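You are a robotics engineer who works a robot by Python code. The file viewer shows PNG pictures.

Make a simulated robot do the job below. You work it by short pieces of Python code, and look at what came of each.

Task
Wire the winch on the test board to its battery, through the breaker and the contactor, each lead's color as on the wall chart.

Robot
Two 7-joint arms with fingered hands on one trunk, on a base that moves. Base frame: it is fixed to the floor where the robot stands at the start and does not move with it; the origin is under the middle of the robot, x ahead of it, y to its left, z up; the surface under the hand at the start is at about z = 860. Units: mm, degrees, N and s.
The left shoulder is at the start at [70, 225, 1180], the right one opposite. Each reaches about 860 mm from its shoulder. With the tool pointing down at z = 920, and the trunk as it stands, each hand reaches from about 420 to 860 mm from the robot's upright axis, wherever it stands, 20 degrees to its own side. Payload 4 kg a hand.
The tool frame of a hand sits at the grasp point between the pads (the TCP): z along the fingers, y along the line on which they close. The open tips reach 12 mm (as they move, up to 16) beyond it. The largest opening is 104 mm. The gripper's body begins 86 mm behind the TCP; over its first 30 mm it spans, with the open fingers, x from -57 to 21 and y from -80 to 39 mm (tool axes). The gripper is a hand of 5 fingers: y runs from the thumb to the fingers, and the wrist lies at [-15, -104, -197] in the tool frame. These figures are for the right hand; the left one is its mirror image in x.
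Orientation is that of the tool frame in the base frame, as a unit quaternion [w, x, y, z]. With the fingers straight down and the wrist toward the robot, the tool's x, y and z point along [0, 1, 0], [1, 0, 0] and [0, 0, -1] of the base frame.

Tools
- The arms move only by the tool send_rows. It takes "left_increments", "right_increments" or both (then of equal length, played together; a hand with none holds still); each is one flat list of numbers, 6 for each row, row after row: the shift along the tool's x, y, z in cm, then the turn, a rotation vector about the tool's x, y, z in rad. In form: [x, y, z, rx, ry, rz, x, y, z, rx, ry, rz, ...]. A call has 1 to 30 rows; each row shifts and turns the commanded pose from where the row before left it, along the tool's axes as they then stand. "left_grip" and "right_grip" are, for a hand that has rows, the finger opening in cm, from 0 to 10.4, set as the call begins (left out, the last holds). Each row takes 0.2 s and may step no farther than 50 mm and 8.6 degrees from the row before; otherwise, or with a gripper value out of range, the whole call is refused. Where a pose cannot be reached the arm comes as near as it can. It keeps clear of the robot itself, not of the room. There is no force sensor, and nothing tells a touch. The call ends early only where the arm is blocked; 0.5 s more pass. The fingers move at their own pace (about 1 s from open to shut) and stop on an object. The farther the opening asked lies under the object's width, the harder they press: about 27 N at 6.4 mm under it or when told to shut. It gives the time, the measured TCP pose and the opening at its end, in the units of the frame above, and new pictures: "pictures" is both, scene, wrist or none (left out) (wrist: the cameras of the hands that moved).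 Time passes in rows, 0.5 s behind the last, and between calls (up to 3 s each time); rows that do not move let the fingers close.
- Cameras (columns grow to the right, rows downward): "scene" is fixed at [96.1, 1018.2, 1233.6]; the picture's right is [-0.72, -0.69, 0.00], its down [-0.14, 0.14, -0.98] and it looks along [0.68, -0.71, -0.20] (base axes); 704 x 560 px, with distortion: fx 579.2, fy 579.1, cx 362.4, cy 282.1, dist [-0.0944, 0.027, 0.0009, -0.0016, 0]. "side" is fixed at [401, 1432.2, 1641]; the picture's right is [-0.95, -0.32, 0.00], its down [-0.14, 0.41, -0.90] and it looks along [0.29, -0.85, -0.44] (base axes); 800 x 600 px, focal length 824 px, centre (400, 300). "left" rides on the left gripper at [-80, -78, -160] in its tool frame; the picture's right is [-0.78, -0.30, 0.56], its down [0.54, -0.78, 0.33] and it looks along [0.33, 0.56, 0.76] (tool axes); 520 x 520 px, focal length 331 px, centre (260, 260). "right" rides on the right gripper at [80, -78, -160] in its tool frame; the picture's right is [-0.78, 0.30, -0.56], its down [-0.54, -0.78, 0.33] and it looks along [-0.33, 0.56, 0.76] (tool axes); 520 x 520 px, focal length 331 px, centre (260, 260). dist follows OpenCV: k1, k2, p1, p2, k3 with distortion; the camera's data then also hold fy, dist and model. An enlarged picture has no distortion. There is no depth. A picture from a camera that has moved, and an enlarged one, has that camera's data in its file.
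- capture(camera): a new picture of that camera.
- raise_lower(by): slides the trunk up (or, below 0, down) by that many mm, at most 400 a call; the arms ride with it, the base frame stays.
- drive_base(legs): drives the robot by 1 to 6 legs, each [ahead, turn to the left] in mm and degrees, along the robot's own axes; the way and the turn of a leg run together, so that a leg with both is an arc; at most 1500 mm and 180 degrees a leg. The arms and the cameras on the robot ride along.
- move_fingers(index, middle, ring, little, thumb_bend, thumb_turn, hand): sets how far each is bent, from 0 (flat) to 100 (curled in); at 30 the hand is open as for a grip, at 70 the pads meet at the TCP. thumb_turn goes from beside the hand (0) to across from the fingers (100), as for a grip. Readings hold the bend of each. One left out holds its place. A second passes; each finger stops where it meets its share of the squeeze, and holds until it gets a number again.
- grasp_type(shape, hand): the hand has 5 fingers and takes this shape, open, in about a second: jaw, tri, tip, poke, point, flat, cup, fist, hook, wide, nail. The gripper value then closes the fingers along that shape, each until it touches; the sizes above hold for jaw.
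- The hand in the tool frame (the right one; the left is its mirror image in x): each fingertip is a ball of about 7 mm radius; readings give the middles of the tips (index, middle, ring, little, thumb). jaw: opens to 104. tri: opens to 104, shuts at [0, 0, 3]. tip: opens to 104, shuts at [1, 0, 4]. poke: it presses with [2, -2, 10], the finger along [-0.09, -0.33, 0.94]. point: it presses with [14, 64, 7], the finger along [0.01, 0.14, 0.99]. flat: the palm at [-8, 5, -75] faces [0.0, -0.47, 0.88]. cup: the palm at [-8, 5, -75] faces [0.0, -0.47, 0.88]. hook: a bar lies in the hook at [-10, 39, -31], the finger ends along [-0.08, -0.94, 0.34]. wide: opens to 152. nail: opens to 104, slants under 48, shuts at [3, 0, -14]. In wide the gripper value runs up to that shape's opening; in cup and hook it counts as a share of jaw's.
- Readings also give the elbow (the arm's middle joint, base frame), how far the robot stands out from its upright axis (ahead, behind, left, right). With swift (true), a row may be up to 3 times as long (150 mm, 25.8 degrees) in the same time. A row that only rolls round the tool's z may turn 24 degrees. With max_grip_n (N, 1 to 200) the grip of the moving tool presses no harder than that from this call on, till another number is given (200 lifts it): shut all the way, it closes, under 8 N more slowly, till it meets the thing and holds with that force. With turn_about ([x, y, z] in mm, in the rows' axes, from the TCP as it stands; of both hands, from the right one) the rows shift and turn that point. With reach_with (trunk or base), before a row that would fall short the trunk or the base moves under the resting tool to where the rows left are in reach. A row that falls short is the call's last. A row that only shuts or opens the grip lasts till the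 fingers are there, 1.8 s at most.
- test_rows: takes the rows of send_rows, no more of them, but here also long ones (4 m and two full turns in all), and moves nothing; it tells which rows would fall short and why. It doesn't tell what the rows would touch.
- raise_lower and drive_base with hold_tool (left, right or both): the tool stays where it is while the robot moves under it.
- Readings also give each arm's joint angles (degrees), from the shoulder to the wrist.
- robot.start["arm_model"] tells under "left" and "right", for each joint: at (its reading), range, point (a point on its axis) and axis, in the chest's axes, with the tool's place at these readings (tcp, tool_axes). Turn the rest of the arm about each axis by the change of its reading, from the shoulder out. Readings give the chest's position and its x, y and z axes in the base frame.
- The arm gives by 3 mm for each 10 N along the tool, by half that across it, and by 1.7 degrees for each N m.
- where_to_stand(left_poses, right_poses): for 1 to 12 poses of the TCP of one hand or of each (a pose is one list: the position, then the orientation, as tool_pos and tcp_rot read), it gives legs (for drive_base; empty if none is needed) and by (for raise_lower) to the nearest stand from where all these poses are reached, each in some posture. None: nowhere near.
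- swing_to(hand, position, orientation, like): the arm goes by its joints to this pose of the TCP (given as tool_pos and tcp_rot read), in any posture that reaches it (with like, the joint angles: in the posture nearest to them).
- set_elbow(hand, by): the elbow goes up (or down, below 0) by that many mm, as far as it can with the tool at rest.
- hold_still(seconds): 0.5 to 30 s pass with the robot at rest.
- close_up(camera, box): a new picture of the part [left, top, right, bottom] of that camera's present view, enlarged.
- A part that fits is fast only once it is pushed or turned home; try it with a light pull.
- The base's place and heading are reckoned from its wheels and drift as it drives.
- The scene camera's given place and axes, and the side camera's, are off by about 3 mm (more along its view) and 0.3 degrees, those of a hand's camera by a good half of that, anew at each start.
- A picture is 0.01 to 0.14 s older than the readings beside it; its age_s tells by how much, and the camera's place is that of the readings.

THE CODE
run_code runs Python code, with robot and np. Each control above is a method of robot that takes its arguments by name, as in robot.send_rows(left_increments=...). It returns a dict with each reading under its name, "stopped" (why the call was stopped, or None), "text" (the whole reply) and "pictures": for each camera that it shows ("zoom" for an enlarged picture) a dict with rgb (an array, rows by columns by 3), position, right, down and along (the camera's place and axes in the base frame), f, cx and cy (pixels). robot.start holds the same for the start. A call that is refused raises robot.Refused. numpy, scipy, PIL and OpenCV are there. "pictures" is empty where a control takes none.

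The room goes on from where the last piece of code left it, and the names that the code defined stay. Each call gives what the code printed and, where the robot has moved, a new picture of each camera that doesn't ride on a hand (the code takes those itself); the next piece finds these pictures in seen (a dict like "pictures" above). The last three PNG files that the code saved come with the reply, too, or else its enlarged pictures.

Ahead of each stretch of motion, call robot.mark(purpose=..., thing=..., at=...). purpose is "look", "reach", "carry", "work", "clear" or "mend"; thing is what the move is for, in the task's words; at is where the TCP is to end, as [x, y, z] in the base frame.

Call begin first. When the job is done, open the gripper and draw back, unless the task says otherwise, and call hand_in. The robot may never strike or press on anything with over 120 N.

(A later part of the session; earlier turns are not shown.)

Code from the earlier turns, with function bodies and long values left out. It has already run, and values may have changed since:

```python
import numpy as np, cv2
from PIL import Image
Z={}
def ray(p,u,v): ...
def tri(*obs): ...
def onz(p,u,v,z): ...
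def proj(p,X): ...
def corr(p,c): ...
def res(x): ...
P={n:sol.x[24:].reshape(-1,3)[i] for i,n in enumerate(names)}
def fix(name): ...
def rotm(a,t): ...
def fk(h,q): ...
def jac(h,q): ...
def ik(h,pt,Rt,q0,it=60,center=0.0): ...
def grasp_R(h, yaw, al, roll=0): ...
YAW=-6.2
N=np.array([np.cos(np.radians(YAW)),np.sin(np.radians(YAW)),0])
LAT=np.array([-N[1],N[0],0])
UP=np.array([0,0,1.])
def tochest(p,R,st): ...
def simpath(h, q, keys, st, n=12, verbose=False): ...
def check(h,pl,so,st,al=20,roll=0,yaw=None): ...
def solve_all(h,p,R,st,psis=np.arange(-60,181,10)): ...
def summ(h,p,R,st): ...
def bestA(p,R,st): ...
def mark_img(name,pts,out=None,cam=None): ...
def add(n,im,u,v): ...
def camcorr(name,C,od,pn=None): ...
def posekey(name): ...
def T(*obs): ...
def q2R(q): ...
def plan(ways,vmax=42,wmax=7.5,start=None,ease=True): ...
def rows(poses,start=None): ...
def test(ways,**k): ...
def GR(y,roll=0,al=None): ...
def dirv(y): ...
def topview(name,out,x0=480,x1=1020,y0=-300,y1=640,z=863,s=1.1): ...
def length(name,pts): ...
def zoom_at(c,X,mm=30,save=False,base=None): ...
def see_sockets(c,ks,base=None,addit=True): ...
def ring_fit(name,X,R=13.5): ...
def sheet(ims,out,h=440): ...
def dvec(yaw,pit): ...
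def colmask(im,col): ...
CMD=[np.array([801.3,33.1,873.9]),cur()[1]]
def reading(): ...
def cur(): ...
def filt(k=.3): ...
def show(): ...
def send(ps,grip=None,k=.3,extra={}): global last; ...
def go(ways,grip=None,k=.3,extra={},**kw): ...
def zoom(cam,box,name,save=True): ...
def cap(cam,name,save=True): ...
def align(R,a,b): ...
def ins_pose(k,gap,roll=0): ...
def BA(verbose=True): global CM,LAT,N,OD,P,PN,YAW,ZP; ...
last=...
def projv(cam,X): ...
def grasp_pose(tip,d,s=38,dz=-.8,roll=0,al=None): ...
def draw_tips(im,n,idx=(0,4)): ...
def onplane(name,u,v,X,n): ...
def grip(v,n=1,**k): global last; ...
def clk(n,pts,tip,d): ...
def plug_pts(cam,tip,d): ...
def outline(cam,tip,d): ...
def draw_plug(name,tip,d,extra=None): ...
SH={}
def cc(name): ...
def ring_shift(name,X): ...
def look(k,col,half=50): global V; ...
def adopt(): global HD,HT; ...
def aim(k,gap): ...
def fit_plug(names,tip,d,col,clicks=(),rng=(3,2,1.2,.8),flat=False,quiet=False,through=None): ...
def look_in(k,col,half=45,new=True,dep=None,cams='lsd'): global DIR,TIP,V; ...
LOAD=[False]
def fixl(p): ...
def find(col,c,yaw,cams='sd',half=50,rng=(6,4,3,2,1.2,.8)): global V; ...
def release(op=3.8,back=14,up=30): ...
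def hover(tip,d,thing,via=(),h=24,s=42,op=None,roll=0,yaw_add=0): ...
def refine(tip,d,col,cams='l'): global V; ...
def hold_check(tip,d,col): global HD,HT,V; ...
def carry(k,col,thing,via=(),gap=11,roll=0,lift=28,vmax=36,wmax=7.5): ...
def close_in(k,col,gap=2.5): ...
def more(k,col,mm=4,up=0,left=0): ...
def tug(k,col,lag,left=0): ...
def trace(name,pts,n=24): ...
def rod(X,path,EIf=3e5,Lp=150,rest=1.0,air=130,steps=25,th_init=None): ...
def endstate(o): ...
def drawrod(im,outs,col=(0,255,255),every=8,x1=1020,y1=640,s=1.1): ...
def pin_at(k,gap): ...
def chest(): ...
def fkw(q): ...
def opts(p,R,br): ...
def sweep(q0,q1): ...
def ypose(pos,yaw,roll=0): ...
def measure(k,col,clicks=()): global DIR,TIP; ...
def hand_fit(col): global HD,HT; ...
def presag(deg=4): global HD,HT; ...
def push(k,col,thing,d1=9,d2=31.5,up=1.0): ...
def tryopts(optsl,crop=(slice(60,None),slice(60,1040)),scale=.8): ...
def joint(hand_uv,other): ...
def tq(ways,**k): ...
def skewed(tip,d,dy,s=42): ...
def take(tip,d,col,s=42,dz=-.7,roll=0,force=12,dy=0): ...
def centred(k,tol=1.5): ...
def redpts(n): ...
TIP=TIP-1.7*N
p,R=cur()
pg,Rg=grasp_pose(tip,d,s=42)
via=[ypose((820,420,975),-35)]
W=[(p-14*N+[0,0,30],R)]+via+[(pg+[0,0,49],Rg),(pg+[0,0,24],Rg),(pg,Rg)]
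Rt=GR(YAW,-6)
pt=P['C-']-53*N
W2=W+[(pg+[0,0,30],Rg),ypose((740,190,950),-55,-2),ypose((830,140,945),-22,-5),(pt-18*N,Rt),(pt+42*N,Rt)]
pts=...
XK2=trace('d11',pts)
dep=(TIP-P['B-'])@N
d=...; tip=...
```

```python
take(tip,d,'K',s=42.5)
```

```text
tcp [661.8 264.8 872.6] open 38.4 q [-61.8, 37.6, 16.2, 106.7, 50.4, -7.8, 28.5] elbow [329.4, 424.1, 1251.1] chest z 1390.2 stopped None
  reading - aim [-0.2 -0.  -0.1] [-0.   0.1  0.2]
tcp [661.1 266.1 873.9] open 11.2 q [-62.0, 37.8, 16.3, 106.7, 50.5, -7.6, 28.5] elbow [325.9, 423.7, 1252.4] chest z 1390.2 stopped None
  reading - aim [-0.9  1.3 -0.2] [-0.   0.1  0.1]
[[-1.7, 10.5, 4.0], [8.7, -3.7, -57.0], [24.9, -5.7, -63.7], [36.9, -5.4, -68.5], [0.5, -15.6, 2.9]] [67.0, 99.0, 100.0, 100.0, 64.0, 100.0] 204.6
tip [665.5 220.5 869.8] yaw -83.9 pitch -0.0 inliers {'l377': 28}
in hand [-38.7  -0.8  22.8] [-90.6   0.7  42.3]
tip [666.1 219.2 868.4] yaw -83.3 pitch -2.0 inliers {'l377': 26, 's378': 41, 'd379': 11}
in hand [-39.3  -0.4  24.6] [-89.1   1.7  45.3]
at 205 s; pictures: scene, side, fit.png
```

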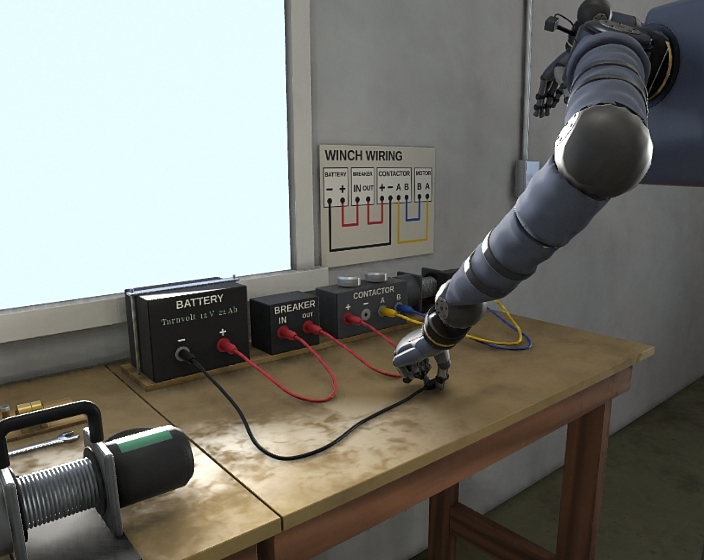

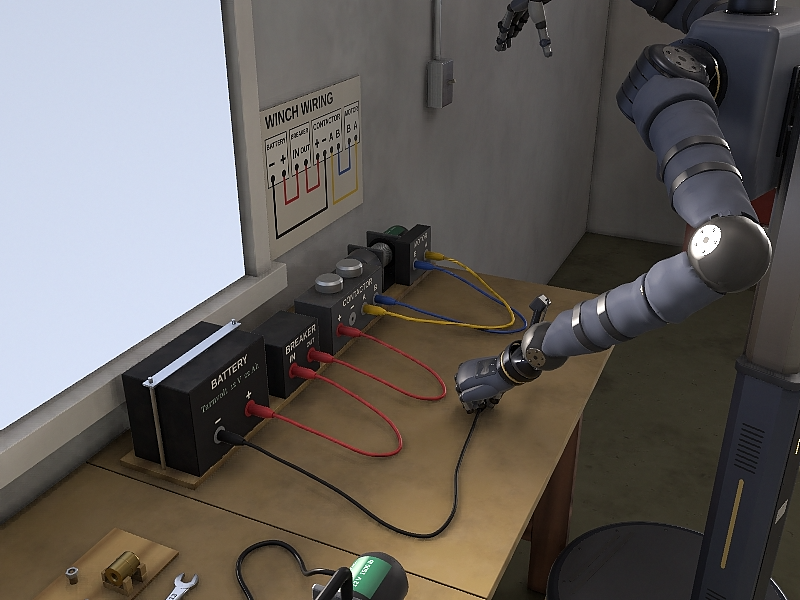

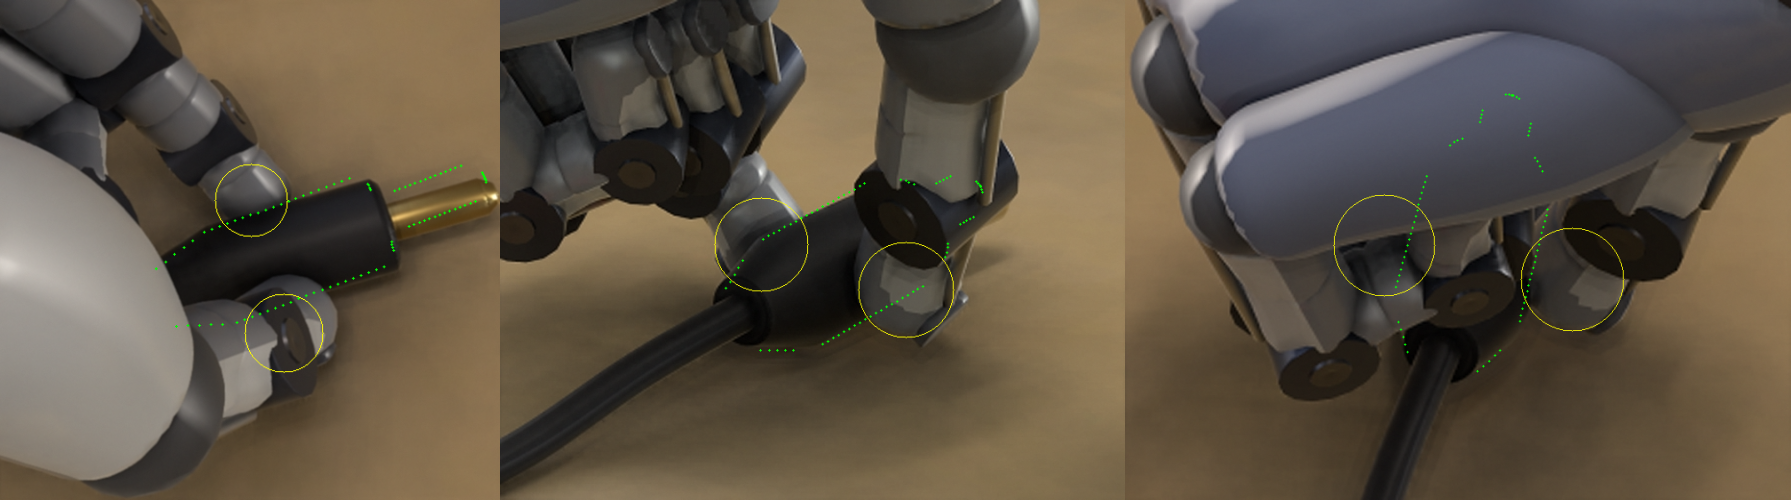

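```python
p,R=cur()
V=[v for v in [zoom_at(c,p+R@np.array([-15,-3,10.]),50) for c in 'ls'] if v]
HT0=np.array([-40,-4,22.]);HD0=np.array([-.905,-.06,.42]);HD0/=np.linalg.norm(HD0)
t,dd=fit_plug(V,p+R@HT0,R@HD0,'K',rng=(4,3,2,1.2,.8));HT,HD=R.T@(t-p),R.T@dd;print(HT,HD*100)
sheet([draw_tips(draw_plug(n,t,dd),n) for n in V],'fitb',500)
presag(3.5)
if abs(HT[1]+4)<3 and abs(HT[0]+41)<4:
    carry('C-','K',"black lead's plug to contactor -",via=[ypose((715,190,965),-60,-2),ypose((810,138,975),-25,-4),ypose((862,132,945),-9,-5)],roll=-5,lift=32,vmax=32,gap=12)
```

```text
tip [662.5 219.4 869.3] yaw -88.4 pitch -0.3 inliers {'l380': 72, 's381': 36}
[-39.2  -3.9  23.5] [-90.1  -7.3  42.7]
16 rows
tcp [896.3 129.5 921.8] open 11.2 q [8.8, 12.2, -2.3, 91.5, -25.2, -95.8, 118.2] elbow [533.8, 181.4, 1075.0] chest z 1389.2 stopped None
  reading - aim [-0.8 -1.4  1.4] [ 0.1 -0.  -0.1]
[[-1.7, 10.5, 4.0], [9.0, -3.1, -58.6], [25.2, -3.4, -64.3], [37.2, -5.3, -70.9], [0.5, -15.6, 2.9]] 208.2
ring shifts [([-1.4, -0.6], 0.36), ([-0.1, 0.0], 0.5), ([0.0, -0.1], 0.53)]
tip [942.4 121.9 919.3] yaw -5.6 pitch 3.5 inliers {'l382': 62, 's383': 37, 'd384': 61}
tip to socket: along -11.4 left -3.4 up 3.4; yaw off 0.3 pitch 3.5 in hand [-41.8  -7.1  18.8] [-94.7  -7.3  31.4]
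at 211 s; pictures: scene, side, fitb.png, fit.png
```

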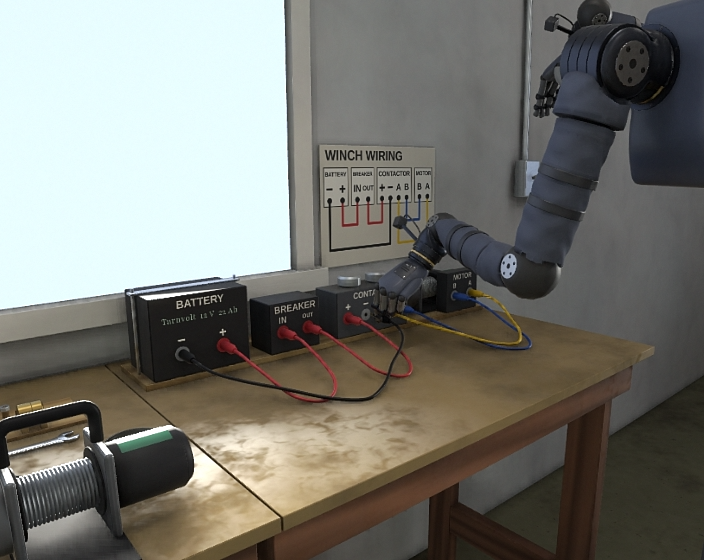

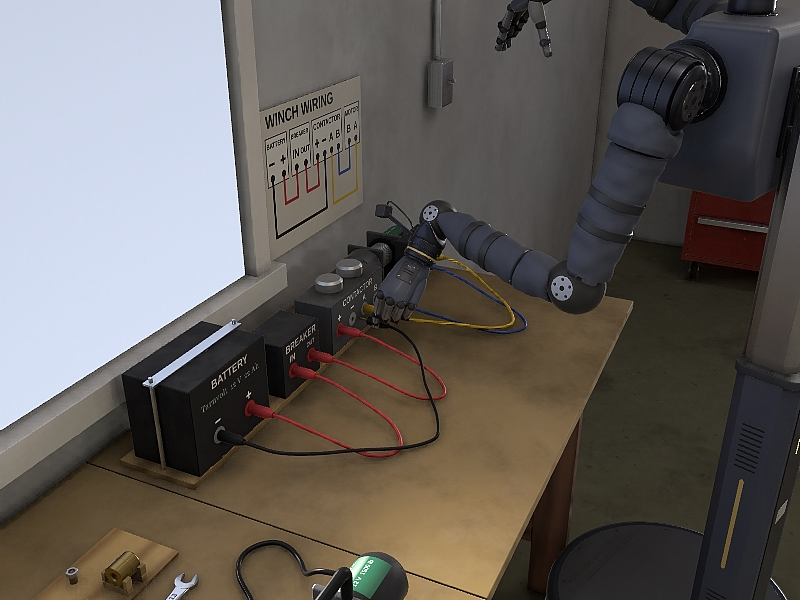

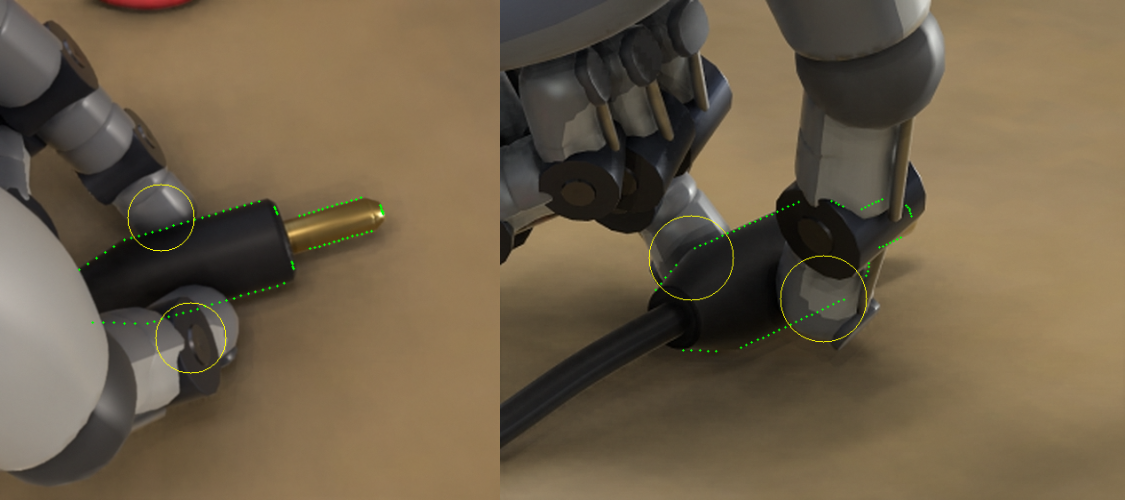

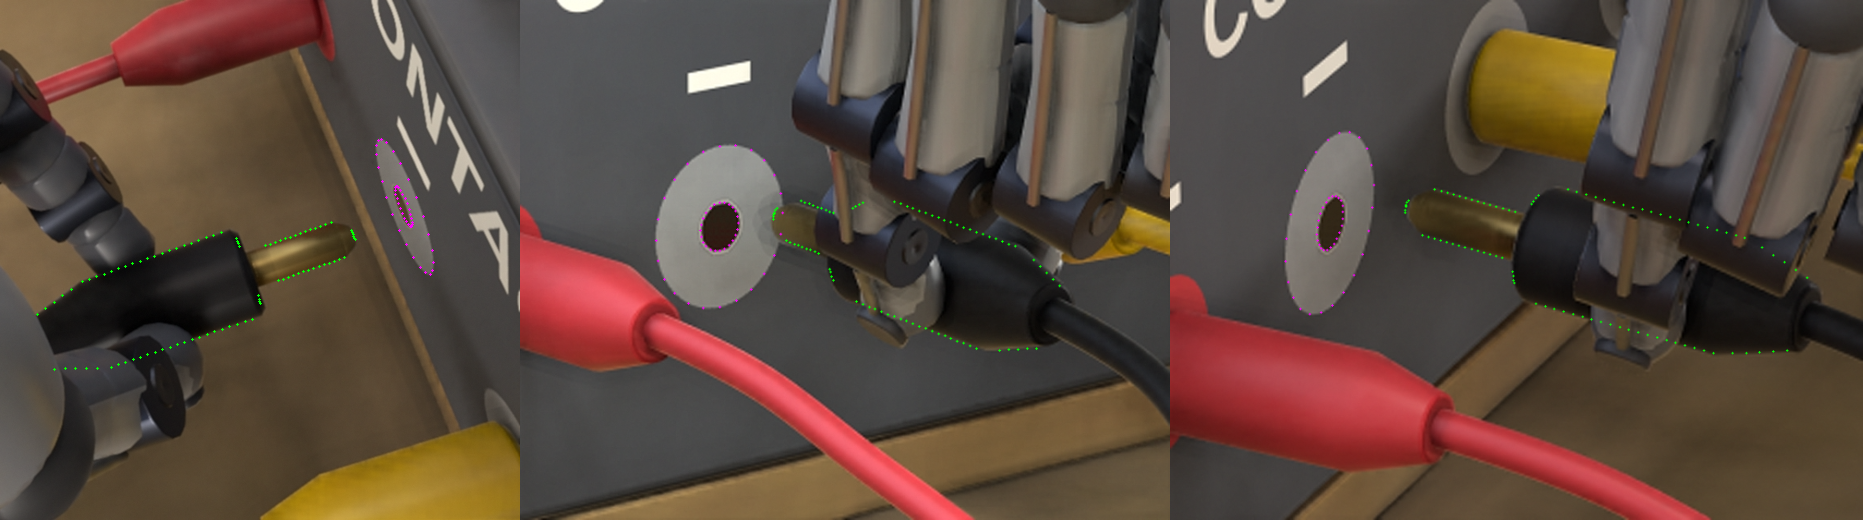

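```python
close_in('C-','K')
print(centred('C-'))
if centred('C-'): lag=push('C-','K',"black lead's plug into contactor -",d2=31)
```

```text
tcp [907.3 133.9 918.9] open 11.2 q [11.9, 12.7, -1.7, 87.8, -23.9, -97.1, 115.5] elbow [547.9, 175.9, 1077.9] chest z 1389.2 stopped None
  reading - aim [ 1.   0.7 -1.3] [ 0.1 -0.4  0.1]
[[-1.9, 10.7, 3.5], [9.0, -3.1, -58.6], [25.2, -3.4, -64.3], [37.2, -5.3, -70.9], [-1.2, -15.4, 3.5]] 215.8
ring shifts [([4.0, -3.5], 0.29), ([-0.1, 0.0], 0.45), ([-0.1, 0.1], 0.45)]
tip [955.1 121.5 916.4] yaw -7.7 pitch 3.2 inliers {'l385': 39, 's386': 42, 'd387': 46}
tip to socket: along 1.3 left -2.5 up 0.5; yaw off -1.8 pitch 3.2 in hand [-45.3  -9.9  19.6] [-95.9 -10.8  26.2]
False
at 218 s; pictures: scene, side, fit.png
```

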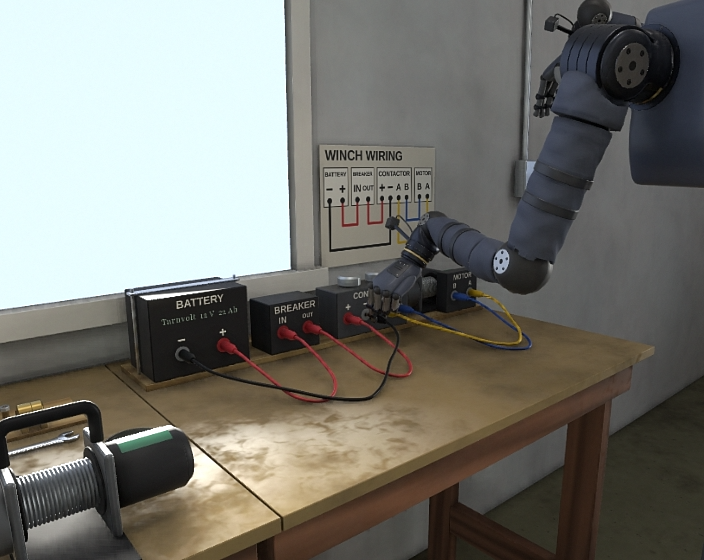

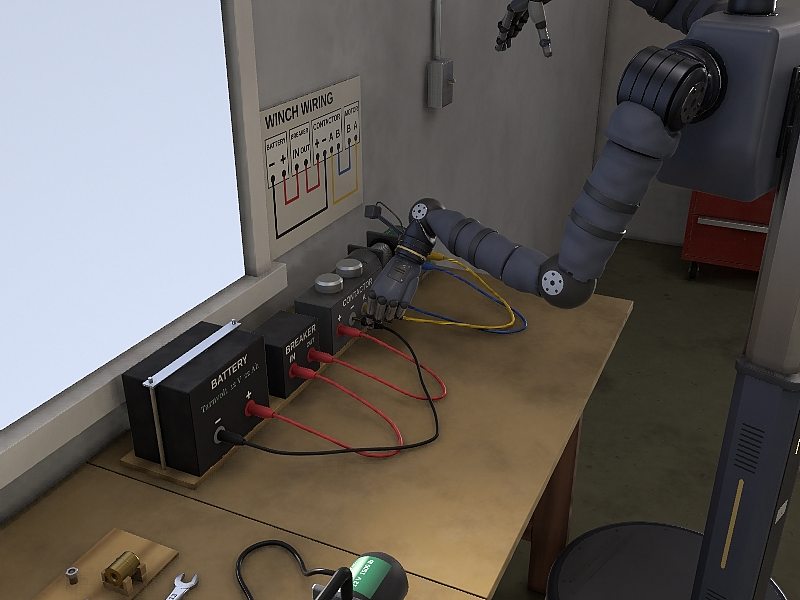

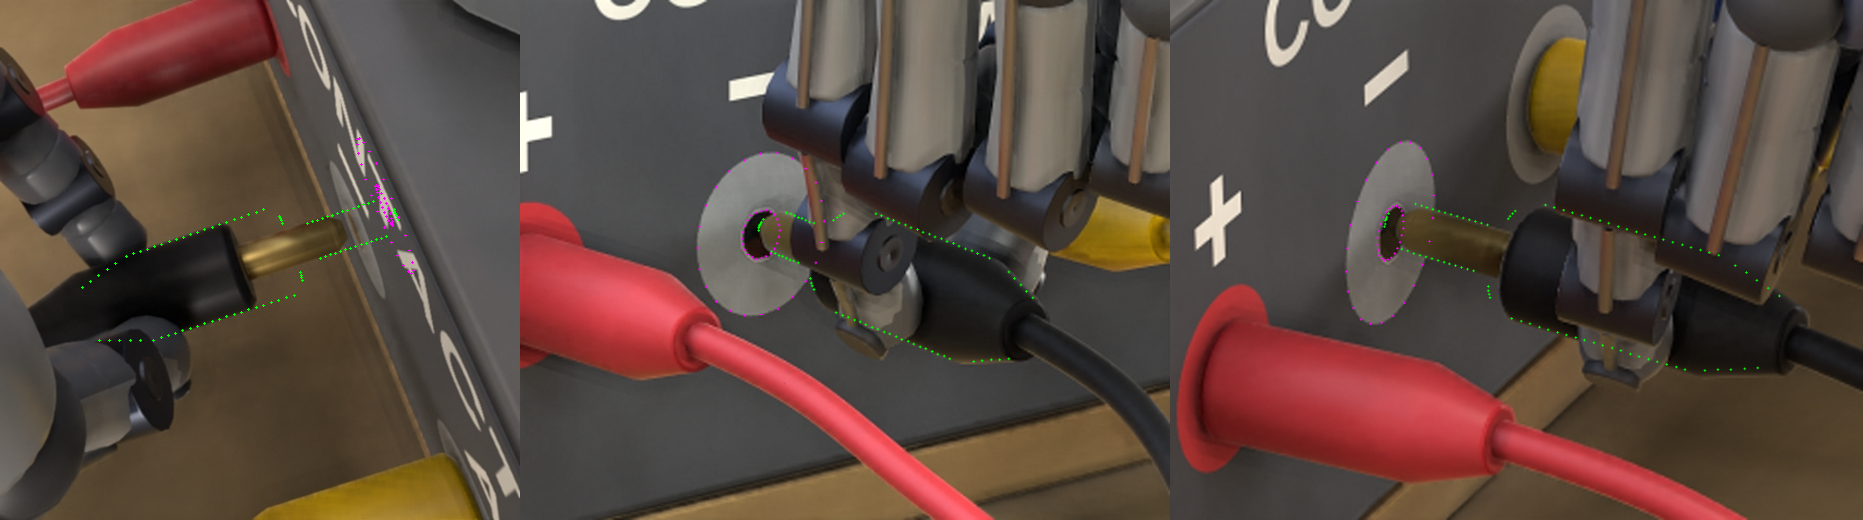

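```python
p,R=cur()
V=[v for v in [zoom_at(c,p+R@HT-18*N,50) for c in 'sd'] if v];measure('C-','K')
```

```text
ring shifts [([-0.2, 0.0], 0.45), ([0.0, 0.0], 0.45)]
tip [952.2 124.3 918.4] yaw -8.4 pitch 4.1 inliers {'s388': 41, 'd389': 60}
tip to socket: along -1.9 left -0.0 up 2.5; yaw off -2.5 pitch 4.1 in hand [-43.1  -7.4  16.6] [-96.1 -12.2  24.7]
at 223 s; pictures: fit.png
```

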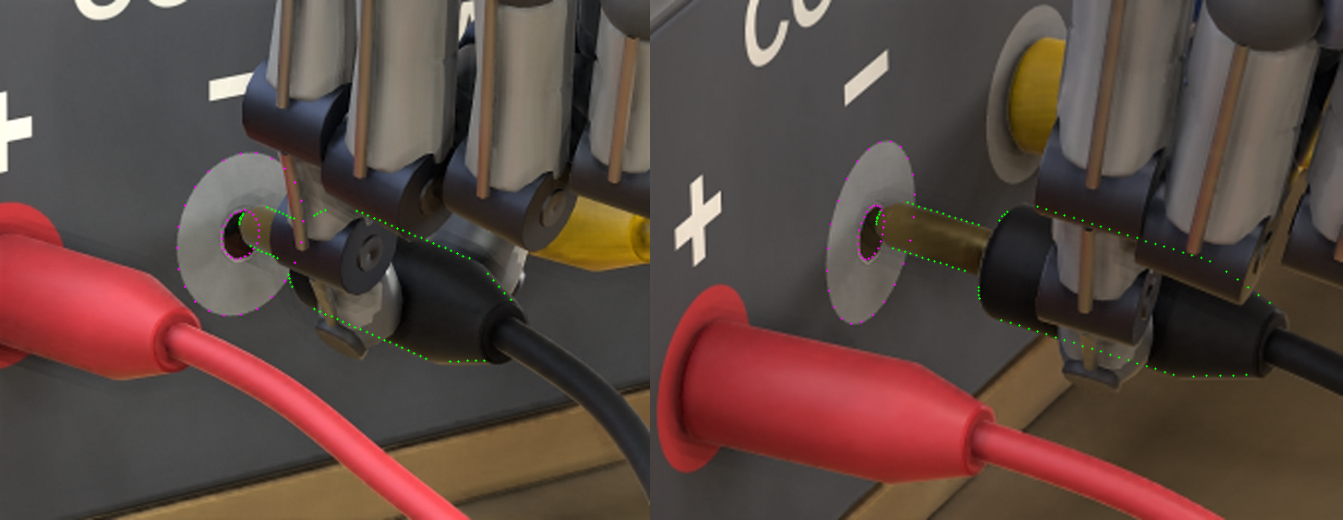

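```python
def ring_shift(name,X):
    SH.pop(name,None);cam=cc(name);im=cv2.GaussianBlur(Z[name]['rgb'][...,0].astype('f4'),(0,0),1.2);k=cam['f']/((X-cam['position'])@cam['along'])
    th=np.linspace(0,2*np.pi,90,endpoint=False);uv=projv(cam,X+13.5*(np.cos(th)[:,None]*LAT+np.sin(th)[:,None]*UP));c=proj(cam,X)
    tg=np.roll(uv,-1,0)-np.roll(uv,1,0);n=np.c_[-tg[:,1],tg[:,0]];n/=np.linalg.norm(n,axis=1)[:,None];n*=np.sign(((uv-c)*n).sum(1))[:,None]
    def smp(p):return cv2.remap(im,(p[...,0]-.5).astype('f4'),(p[...,1]-.5).astype('f4'),cv2.INTER_LINEAR,borderMode=cv2.BORDER_REPLICATE)
    g=np.arange(-4.5,4.51,.1);S_=np.stack(np.meshgrid(g,g,indexing='ij'),-1).reshape(-1,2)*k
    a=smp(uv[None]+S_[:,None]-n[None]*.35*k);b=smp(uv[None]+S_[:,None]+n[None]*.35*k)
    sc=np.clip(np.log((a+10)/(b+10)),-.3,.3).mean(1)/.3*.8;j=sc.argmax();s=S_[j]/k
    SH[name]=-(s[0]*cam['right']+s[1]*cam['down']);return np.round(s,1).tolist(),round(float(sc[j]),2)
V=['l385','s386','d387']
p,R=cur();HT,HD=R.T@(TIP-p),R.T@DIR
measure('C-','K')
```

```text
ring shifts [([-1.2, 1.0], 0.72), ([-0.0, 0.1], 0.73), ([-0.2, 0.2], 0.75)]
tip [952.  124.3 917.9] yaw -7.5 pitch 3.6 inliers {'l385': 59, 's386': 42, 'd387': 60}
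tip to socket: along -2.1 left 0.0 up 2.0; yaw off -1.6 pitch 3.6 in hand [-42.8  -7.3  17. ] [-96.1 -10.6  25.5]
at 223 s; pictures: fit.png
```

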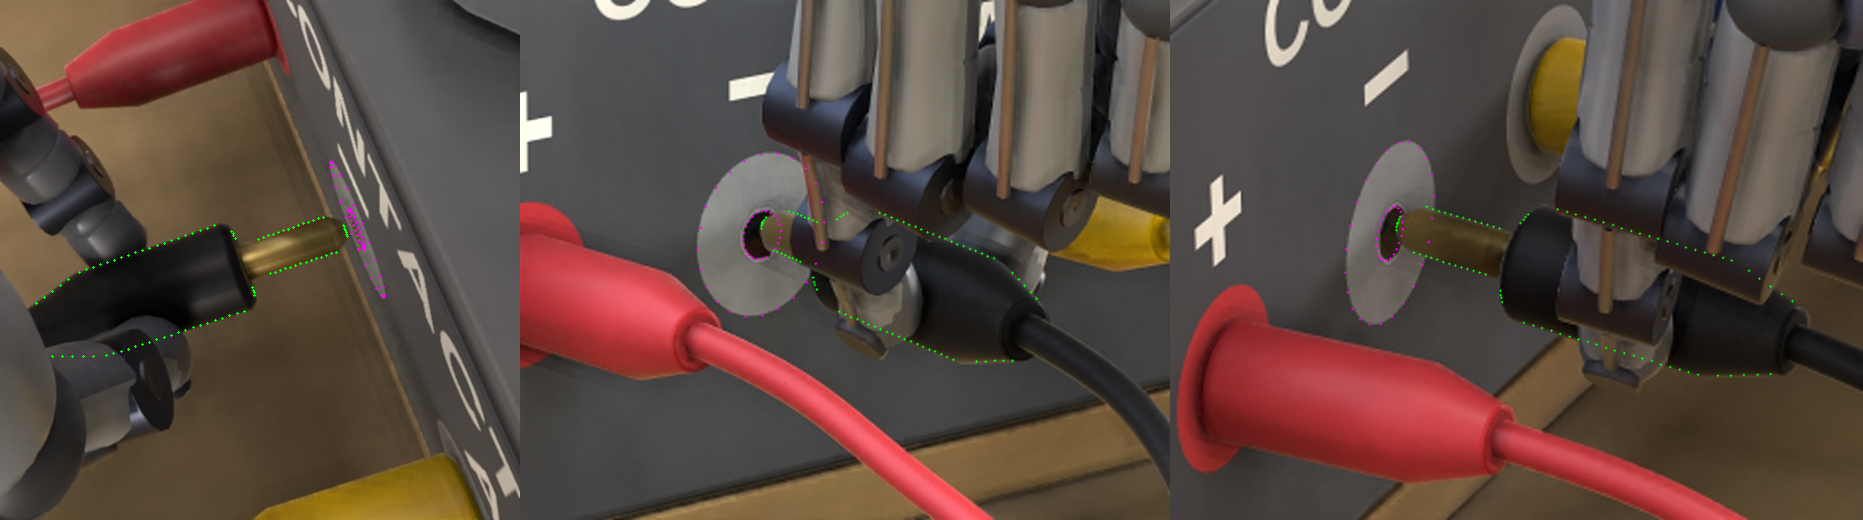

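```python
adopt();look('C-','K')
adopt();presag(.8)
go([aim('C-',2.3)],vmax=7,k=0);print(last['left_fingertips'],last['t']);look('C-','K')
print(centred('C-'))
if centred('C-'): lag=push('C-','K',"black lead's plug into contactor -",d2=31)
```

```text
ring shifts [([-1.3, 0.8], 0.71), ([-0.2, -0.2], 0.72), ([-0.0, 0.1], 0.75)]
tip [952.4 124.2 919.1] yaw -7.6 pitch 5.5 inliers {'l390': 62, 's391': 42, 'd392': 62}
tip to socket: along -1.7 left -0.1 up 3.2; yaw off -1.7 pitch 5.5 in hand [-43.5  -7.5  16. ] [-96.9 -10.9  22.3]
tcp [906.9 131.3 921.1] open 11.2 q [16.4, 12.2, -1.5, 83.3, -23.2, -102.7, 112.2] elbow [569.1, 162.7, 1084.4] chest z 1389.2 stopped None
  reading - aim [ 1.  -0.7 -0.4] [ 0.3  0.  -0.1]
[[-2.1, 10.0, 3.9], [9.0, -3.1, -58.6], [25.2, -3.4, -64.3], [37.2, -5.3, -70.9], [-1.2, -15.4, 3.5]] 231.0
ring shifts [([-1.2, 3.4], 0.1), ([-0.3, -0.1], 0.63), ([0.1, -0.2], 0.75)]
tip [951.4 125.  918.3] yaw -5.3 pitch 2.2 inliers {'l393': 55, 's394': 40, 'd395': 65}
tip to socket: along -2.8 left 0.6 up 2.4; yaw off 0.6 pitch 2.2 in hand [-43.8  -7.   12.9] [-98.  -10.1  17.2]
False
at 234 s; pictures: scene, side, fit.png
```

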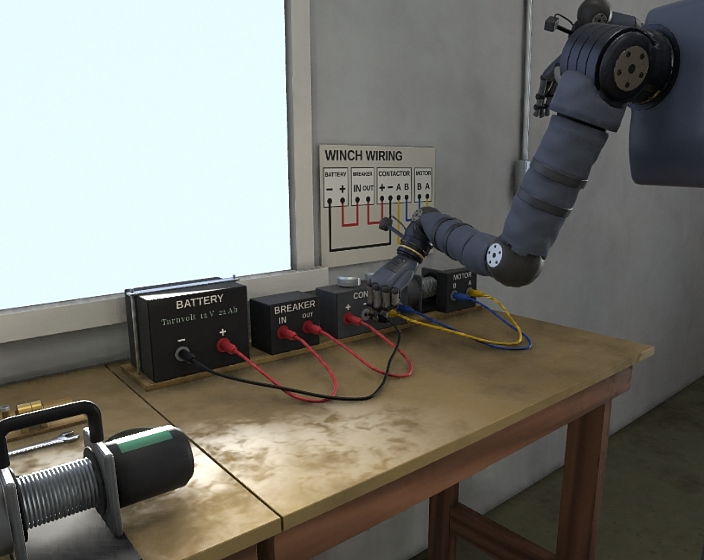

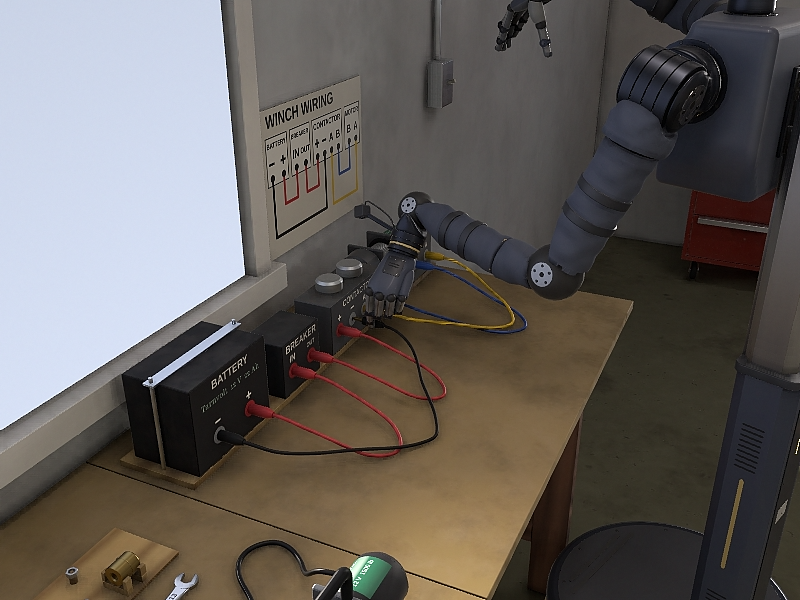

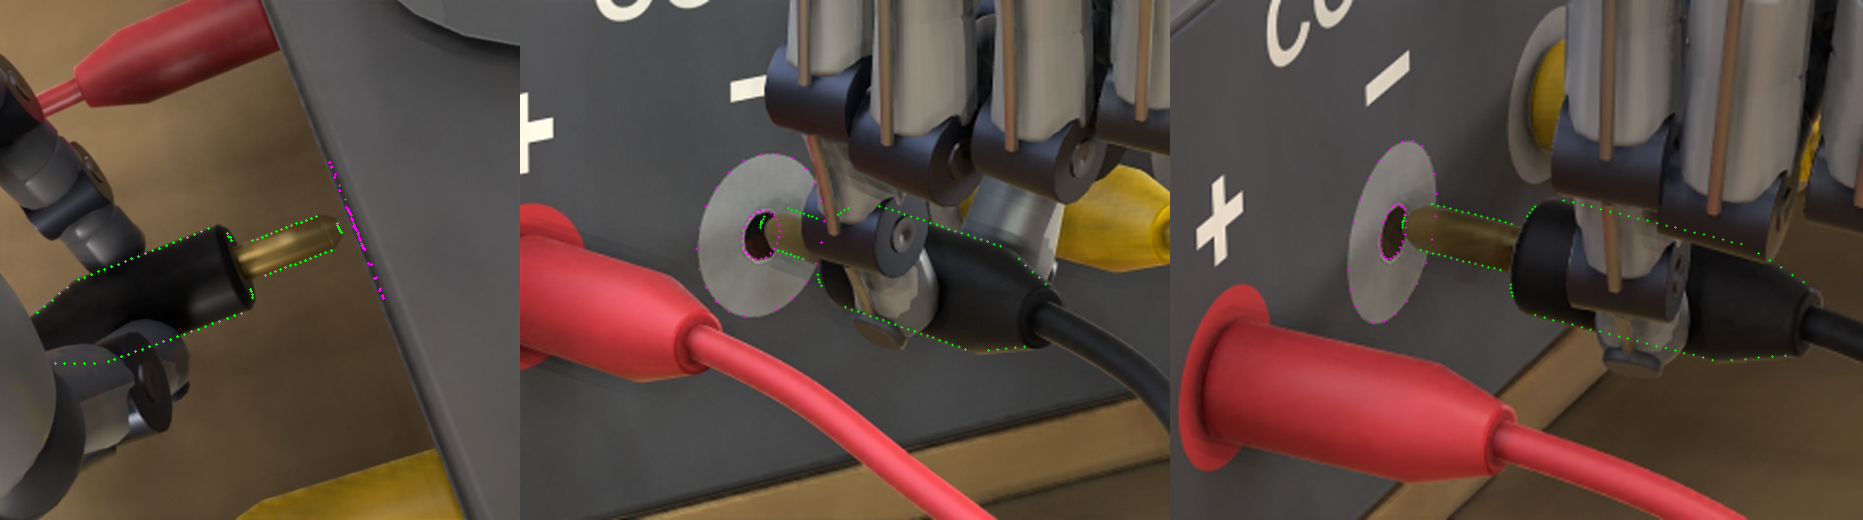

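```python
adopt();presag(1.5);p,R=cur()
V=[v for v in [zoom_at(c,p+R@HT-18*N,50) for c in 'sd'] if v];measure('C-','K');adopt()
Image.open('fit.png').save('fitb.png')
e=TIP-P['C-']
if abs(e@LAT)<2.5 and 1<e[2]<6.5 and -4.5<e@N<-1:
    pit=np.arcsin(DIR[2])+np.radians(.7);rise=44*np.sin(pit)
    b=p+(P['C-']-TIP)+[0,0,-.8]
    robot.mark(purpose='work',thing="black lead's plug into contactor -",at=[float(v) for v in b+20*N+[0,0,rise]])
    e0=reading()[0]-CMD[0]
    send([(b-2.3*N,R),(b-.8*N,R),(b+3*N+[0,0,.12*rise],R),(b+6*N+[0,0,.4*rise],R),(b+9*N+[0,0,.7*rise],R)],k=0)
    lag=-(reading()[0]-CMD[0]-e0)@N;print('lag',lag,last['left_fingertips'])
    LOAD[0]=True;look_in('C-','K',dep=8,cams='sd');LOAD[0]=False
```

```text
ring shifts [([-0.2, -0.2], 0.65), ([-0.0, 0.2], 0.74)]
tip [951.2 122.1 919.5] yaw -7.8 pitch 4.1 inliers {'s396': 48, 'd397': 62}
tip to socket: along -2.7 left -2.3 up 3.6; yaw off -1.9 pitch 4.1 in hand [-43.8 -10.   11.8] [-97.9 -14.7  14. ]
tcp [917.3 133.1 919.5] open 11.6 q [18.0, 12.4, -1.2, 80.7, -23.0, -101.5, 112.0] elbow [578.5, 162.0, 1088.6] chest z 1389.2 stopped None
  reading - aim [-0.4  0.1 -0.2] [ 0.3  0.  -0.1]
lag 1.518835531260175 [[-2.1, 10.0, 3.9], [8.7, -2.6, -59.7], [25.2, -3.4, -64.3], [37.2, -5.3, -70.9], [-0.5, -14.8, 2.0]]
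tip [959.5 123.1 915.9] yaw -10.2 pitch 0.8 inliers {'s398': 31, 'd399': 41}
depth 5.5; yaw off -4.3 pitch 0.8 in hand [-40.   -9.9  12.8]
at 240 s; pictures: scene, side, fitb.png, fit.png
```

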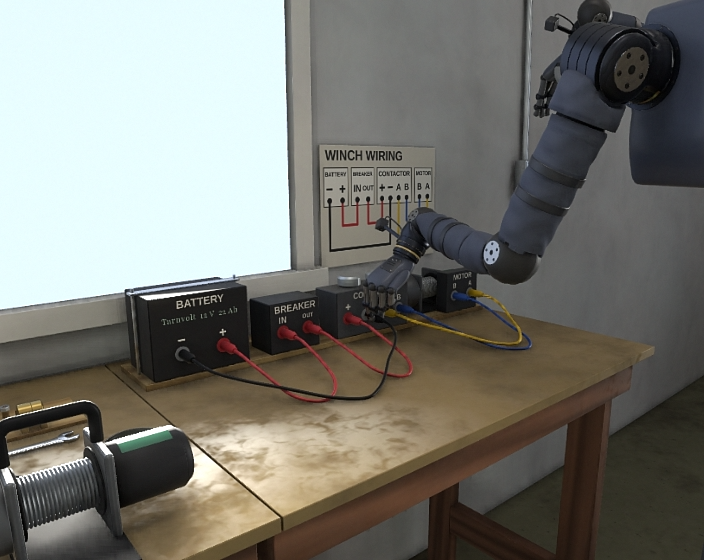

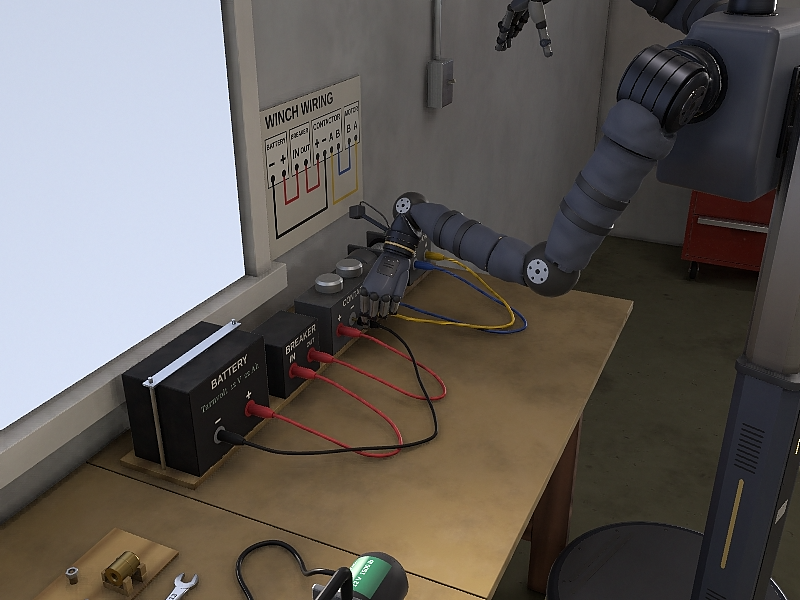

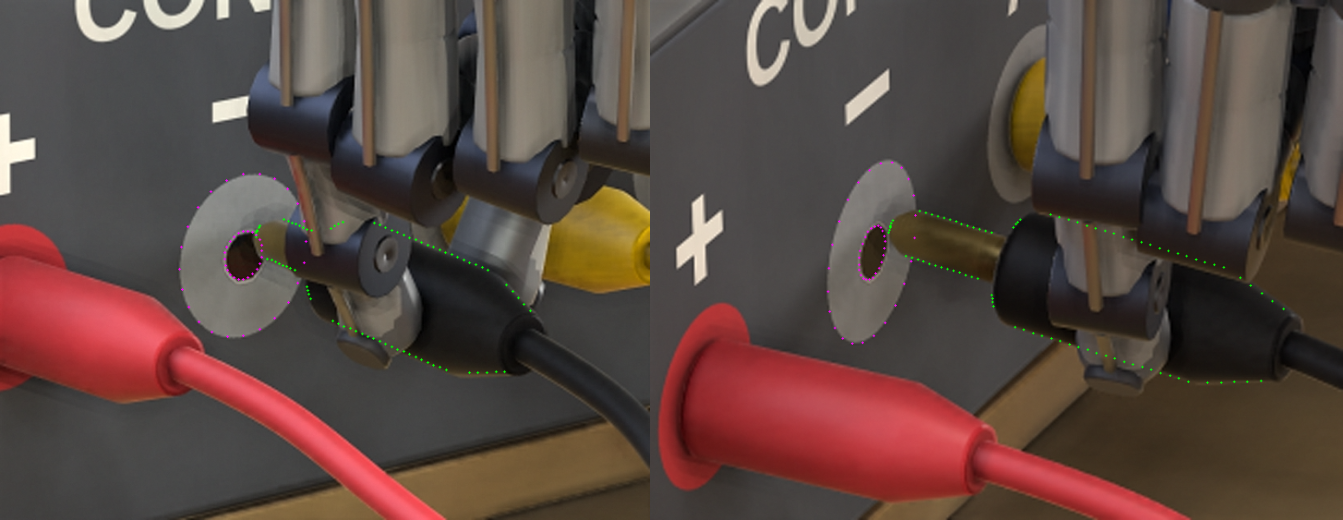

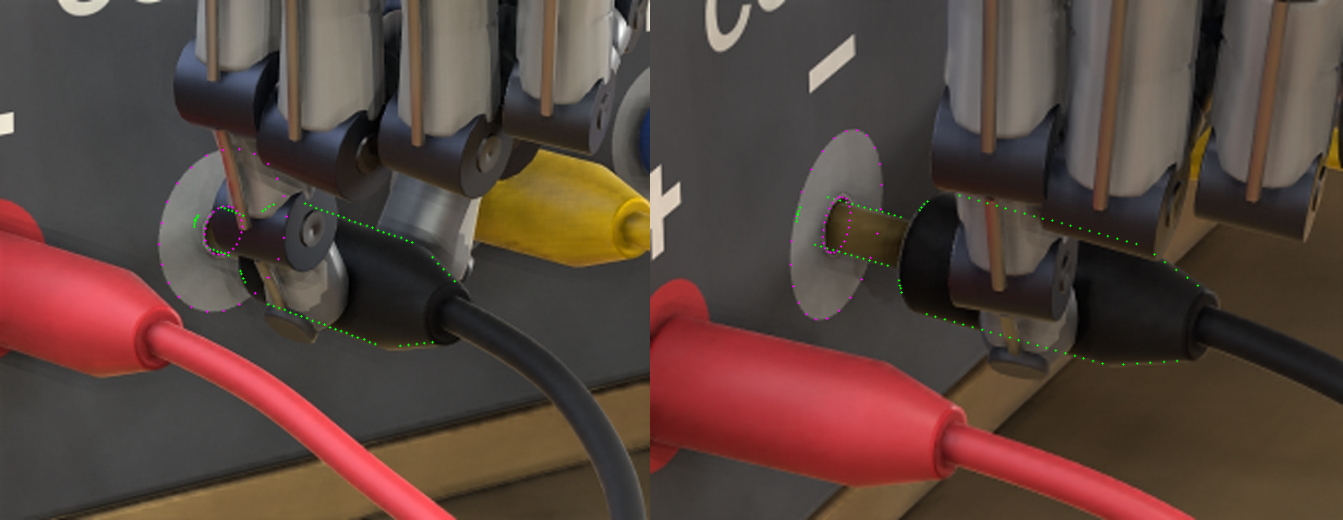

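```python
p,R=cur()
send([(p+22*s*N-3.6*min(1,w)*LAT+[0,0,1.3*min(1,2*s+.3)],R) for s,w in ((.02,.5),(.12,.9),(.35,1),(.6,1),(.82,1),(1,1))],grip=0.0,k=0,extra=dict(max_grip_n=27))
e=reading()[0]-CMD[0]-e0;lag=-e@N;print('lag',lag,e@LAT,last['left_fingertips'])
LOAD[0]=True;look_in('C-','K',dep=18,half=42,cams='sd');LOAD[0]=False
```

```text
tcp [932.  129.7 919.7] open 8.5 q [21.8, 12.2, -1.4, 75.3, -23.3, -100.3, 112.0] elbow [597.3, 149.8, 1099.7] chest z 1389.0 stopped None
  reading - aim [-7.2  2.5 -1.3] [0.5 0.6 0.3]
lag 8.547452372122343 2.3334613110136693 [[-1.0, 11.3, 3.6], [8.6, -1.7, -59.1], [25.2, -3.4, -64.3], [37.0, -6.3, -70.1], [2.3, -13.2, 2.4]]
tip [973.9 121.1 915.8] yaw -8.6 pitch -0.3 inliers {'s400': 26, 'd401': 21}
depth 20.0; yaw off -2.7 pitch -0.3 in hand [-32.8  -5.9  12.5]
at 242 s; pictures: scene, side, fit.png
```

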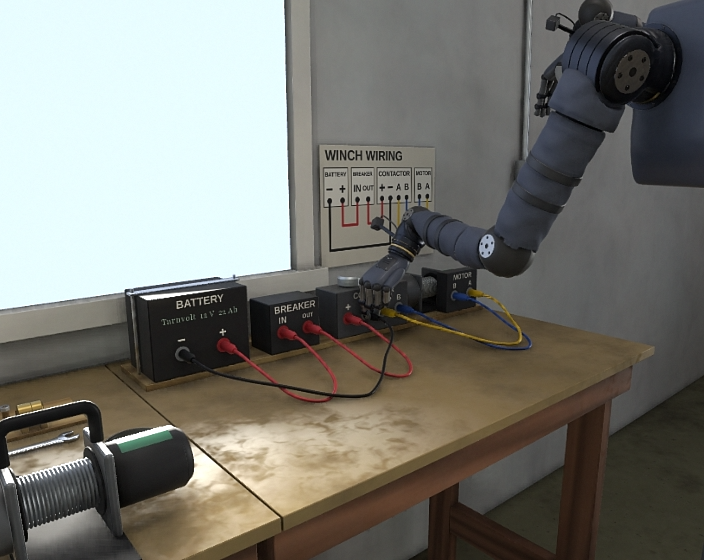

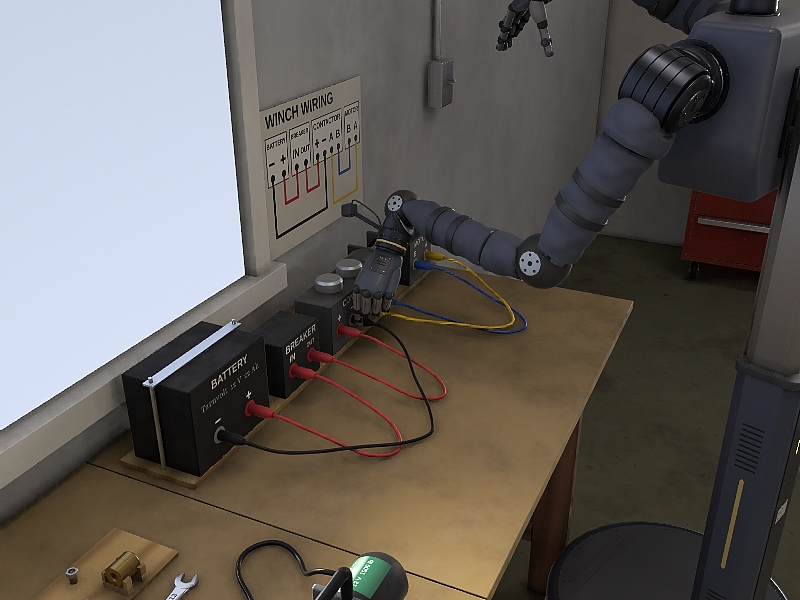

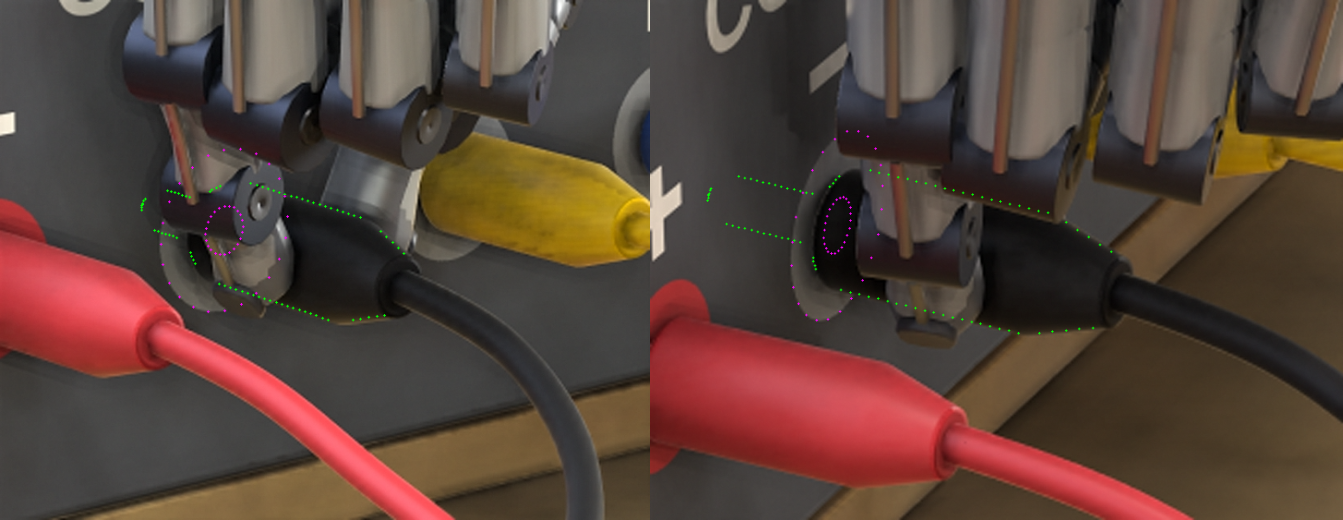

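```python
p,R=cur();v=-(8.5+3.5)*N+.8*LAT;send([(p+v*.5,R),(p+v,R)],grip=0.0,k=0,extra=dict(max_grip_n=8))
LOAD[0]=True;print(last['left_fingertips'],last['t']);look_in('C-','K',dep=19.5,half=42,cams='sd');LOAD[0]=False
p,R=cur();fin=ypose((745,205,1090),-20)
W=[(p-14*N+[0,0,30],R),(p-50*N+[0,0,75],R),fin]
print(tq(W,vmax=36))
```

```text
tcp [928.9 130.  920.1] open 10.2 q [20.3, 12.1, -1.2, 77.7, -23.5, -100.5, 111.9] elbow [588.8, 154.1, 1094.2] chest z 1390.5 stopped None
  reading - aim [ 1.5  0.8 -0.9] [ 0.3  0.  -0.1]
[[-1.0, 11.3, 3.6], [8.6, -1.7, -59.1], [24.7, -3.6, -65.9], [37.0, -6.3, -70.1], [-1.2, -15.4, 2.7]] 242.4
tip [974.1 121.7 915.7] yaw -6.8 pitch -0.7 inliers {'s402': 25, 'd403': 23}
depth 20.1; yaw off -0.9 pitch -0.7 in hand [-44.5  -7.4  15.2]
(10, 'left hand would fall short: row 9, 10 (row 9: joint 4 at its end (1 is at the shoulder); short by 5.0 mm and 1.0 degrees; the last pose is in reach with the trunk moved b')
at 242 s; pictures: scene, side, fit.png
```

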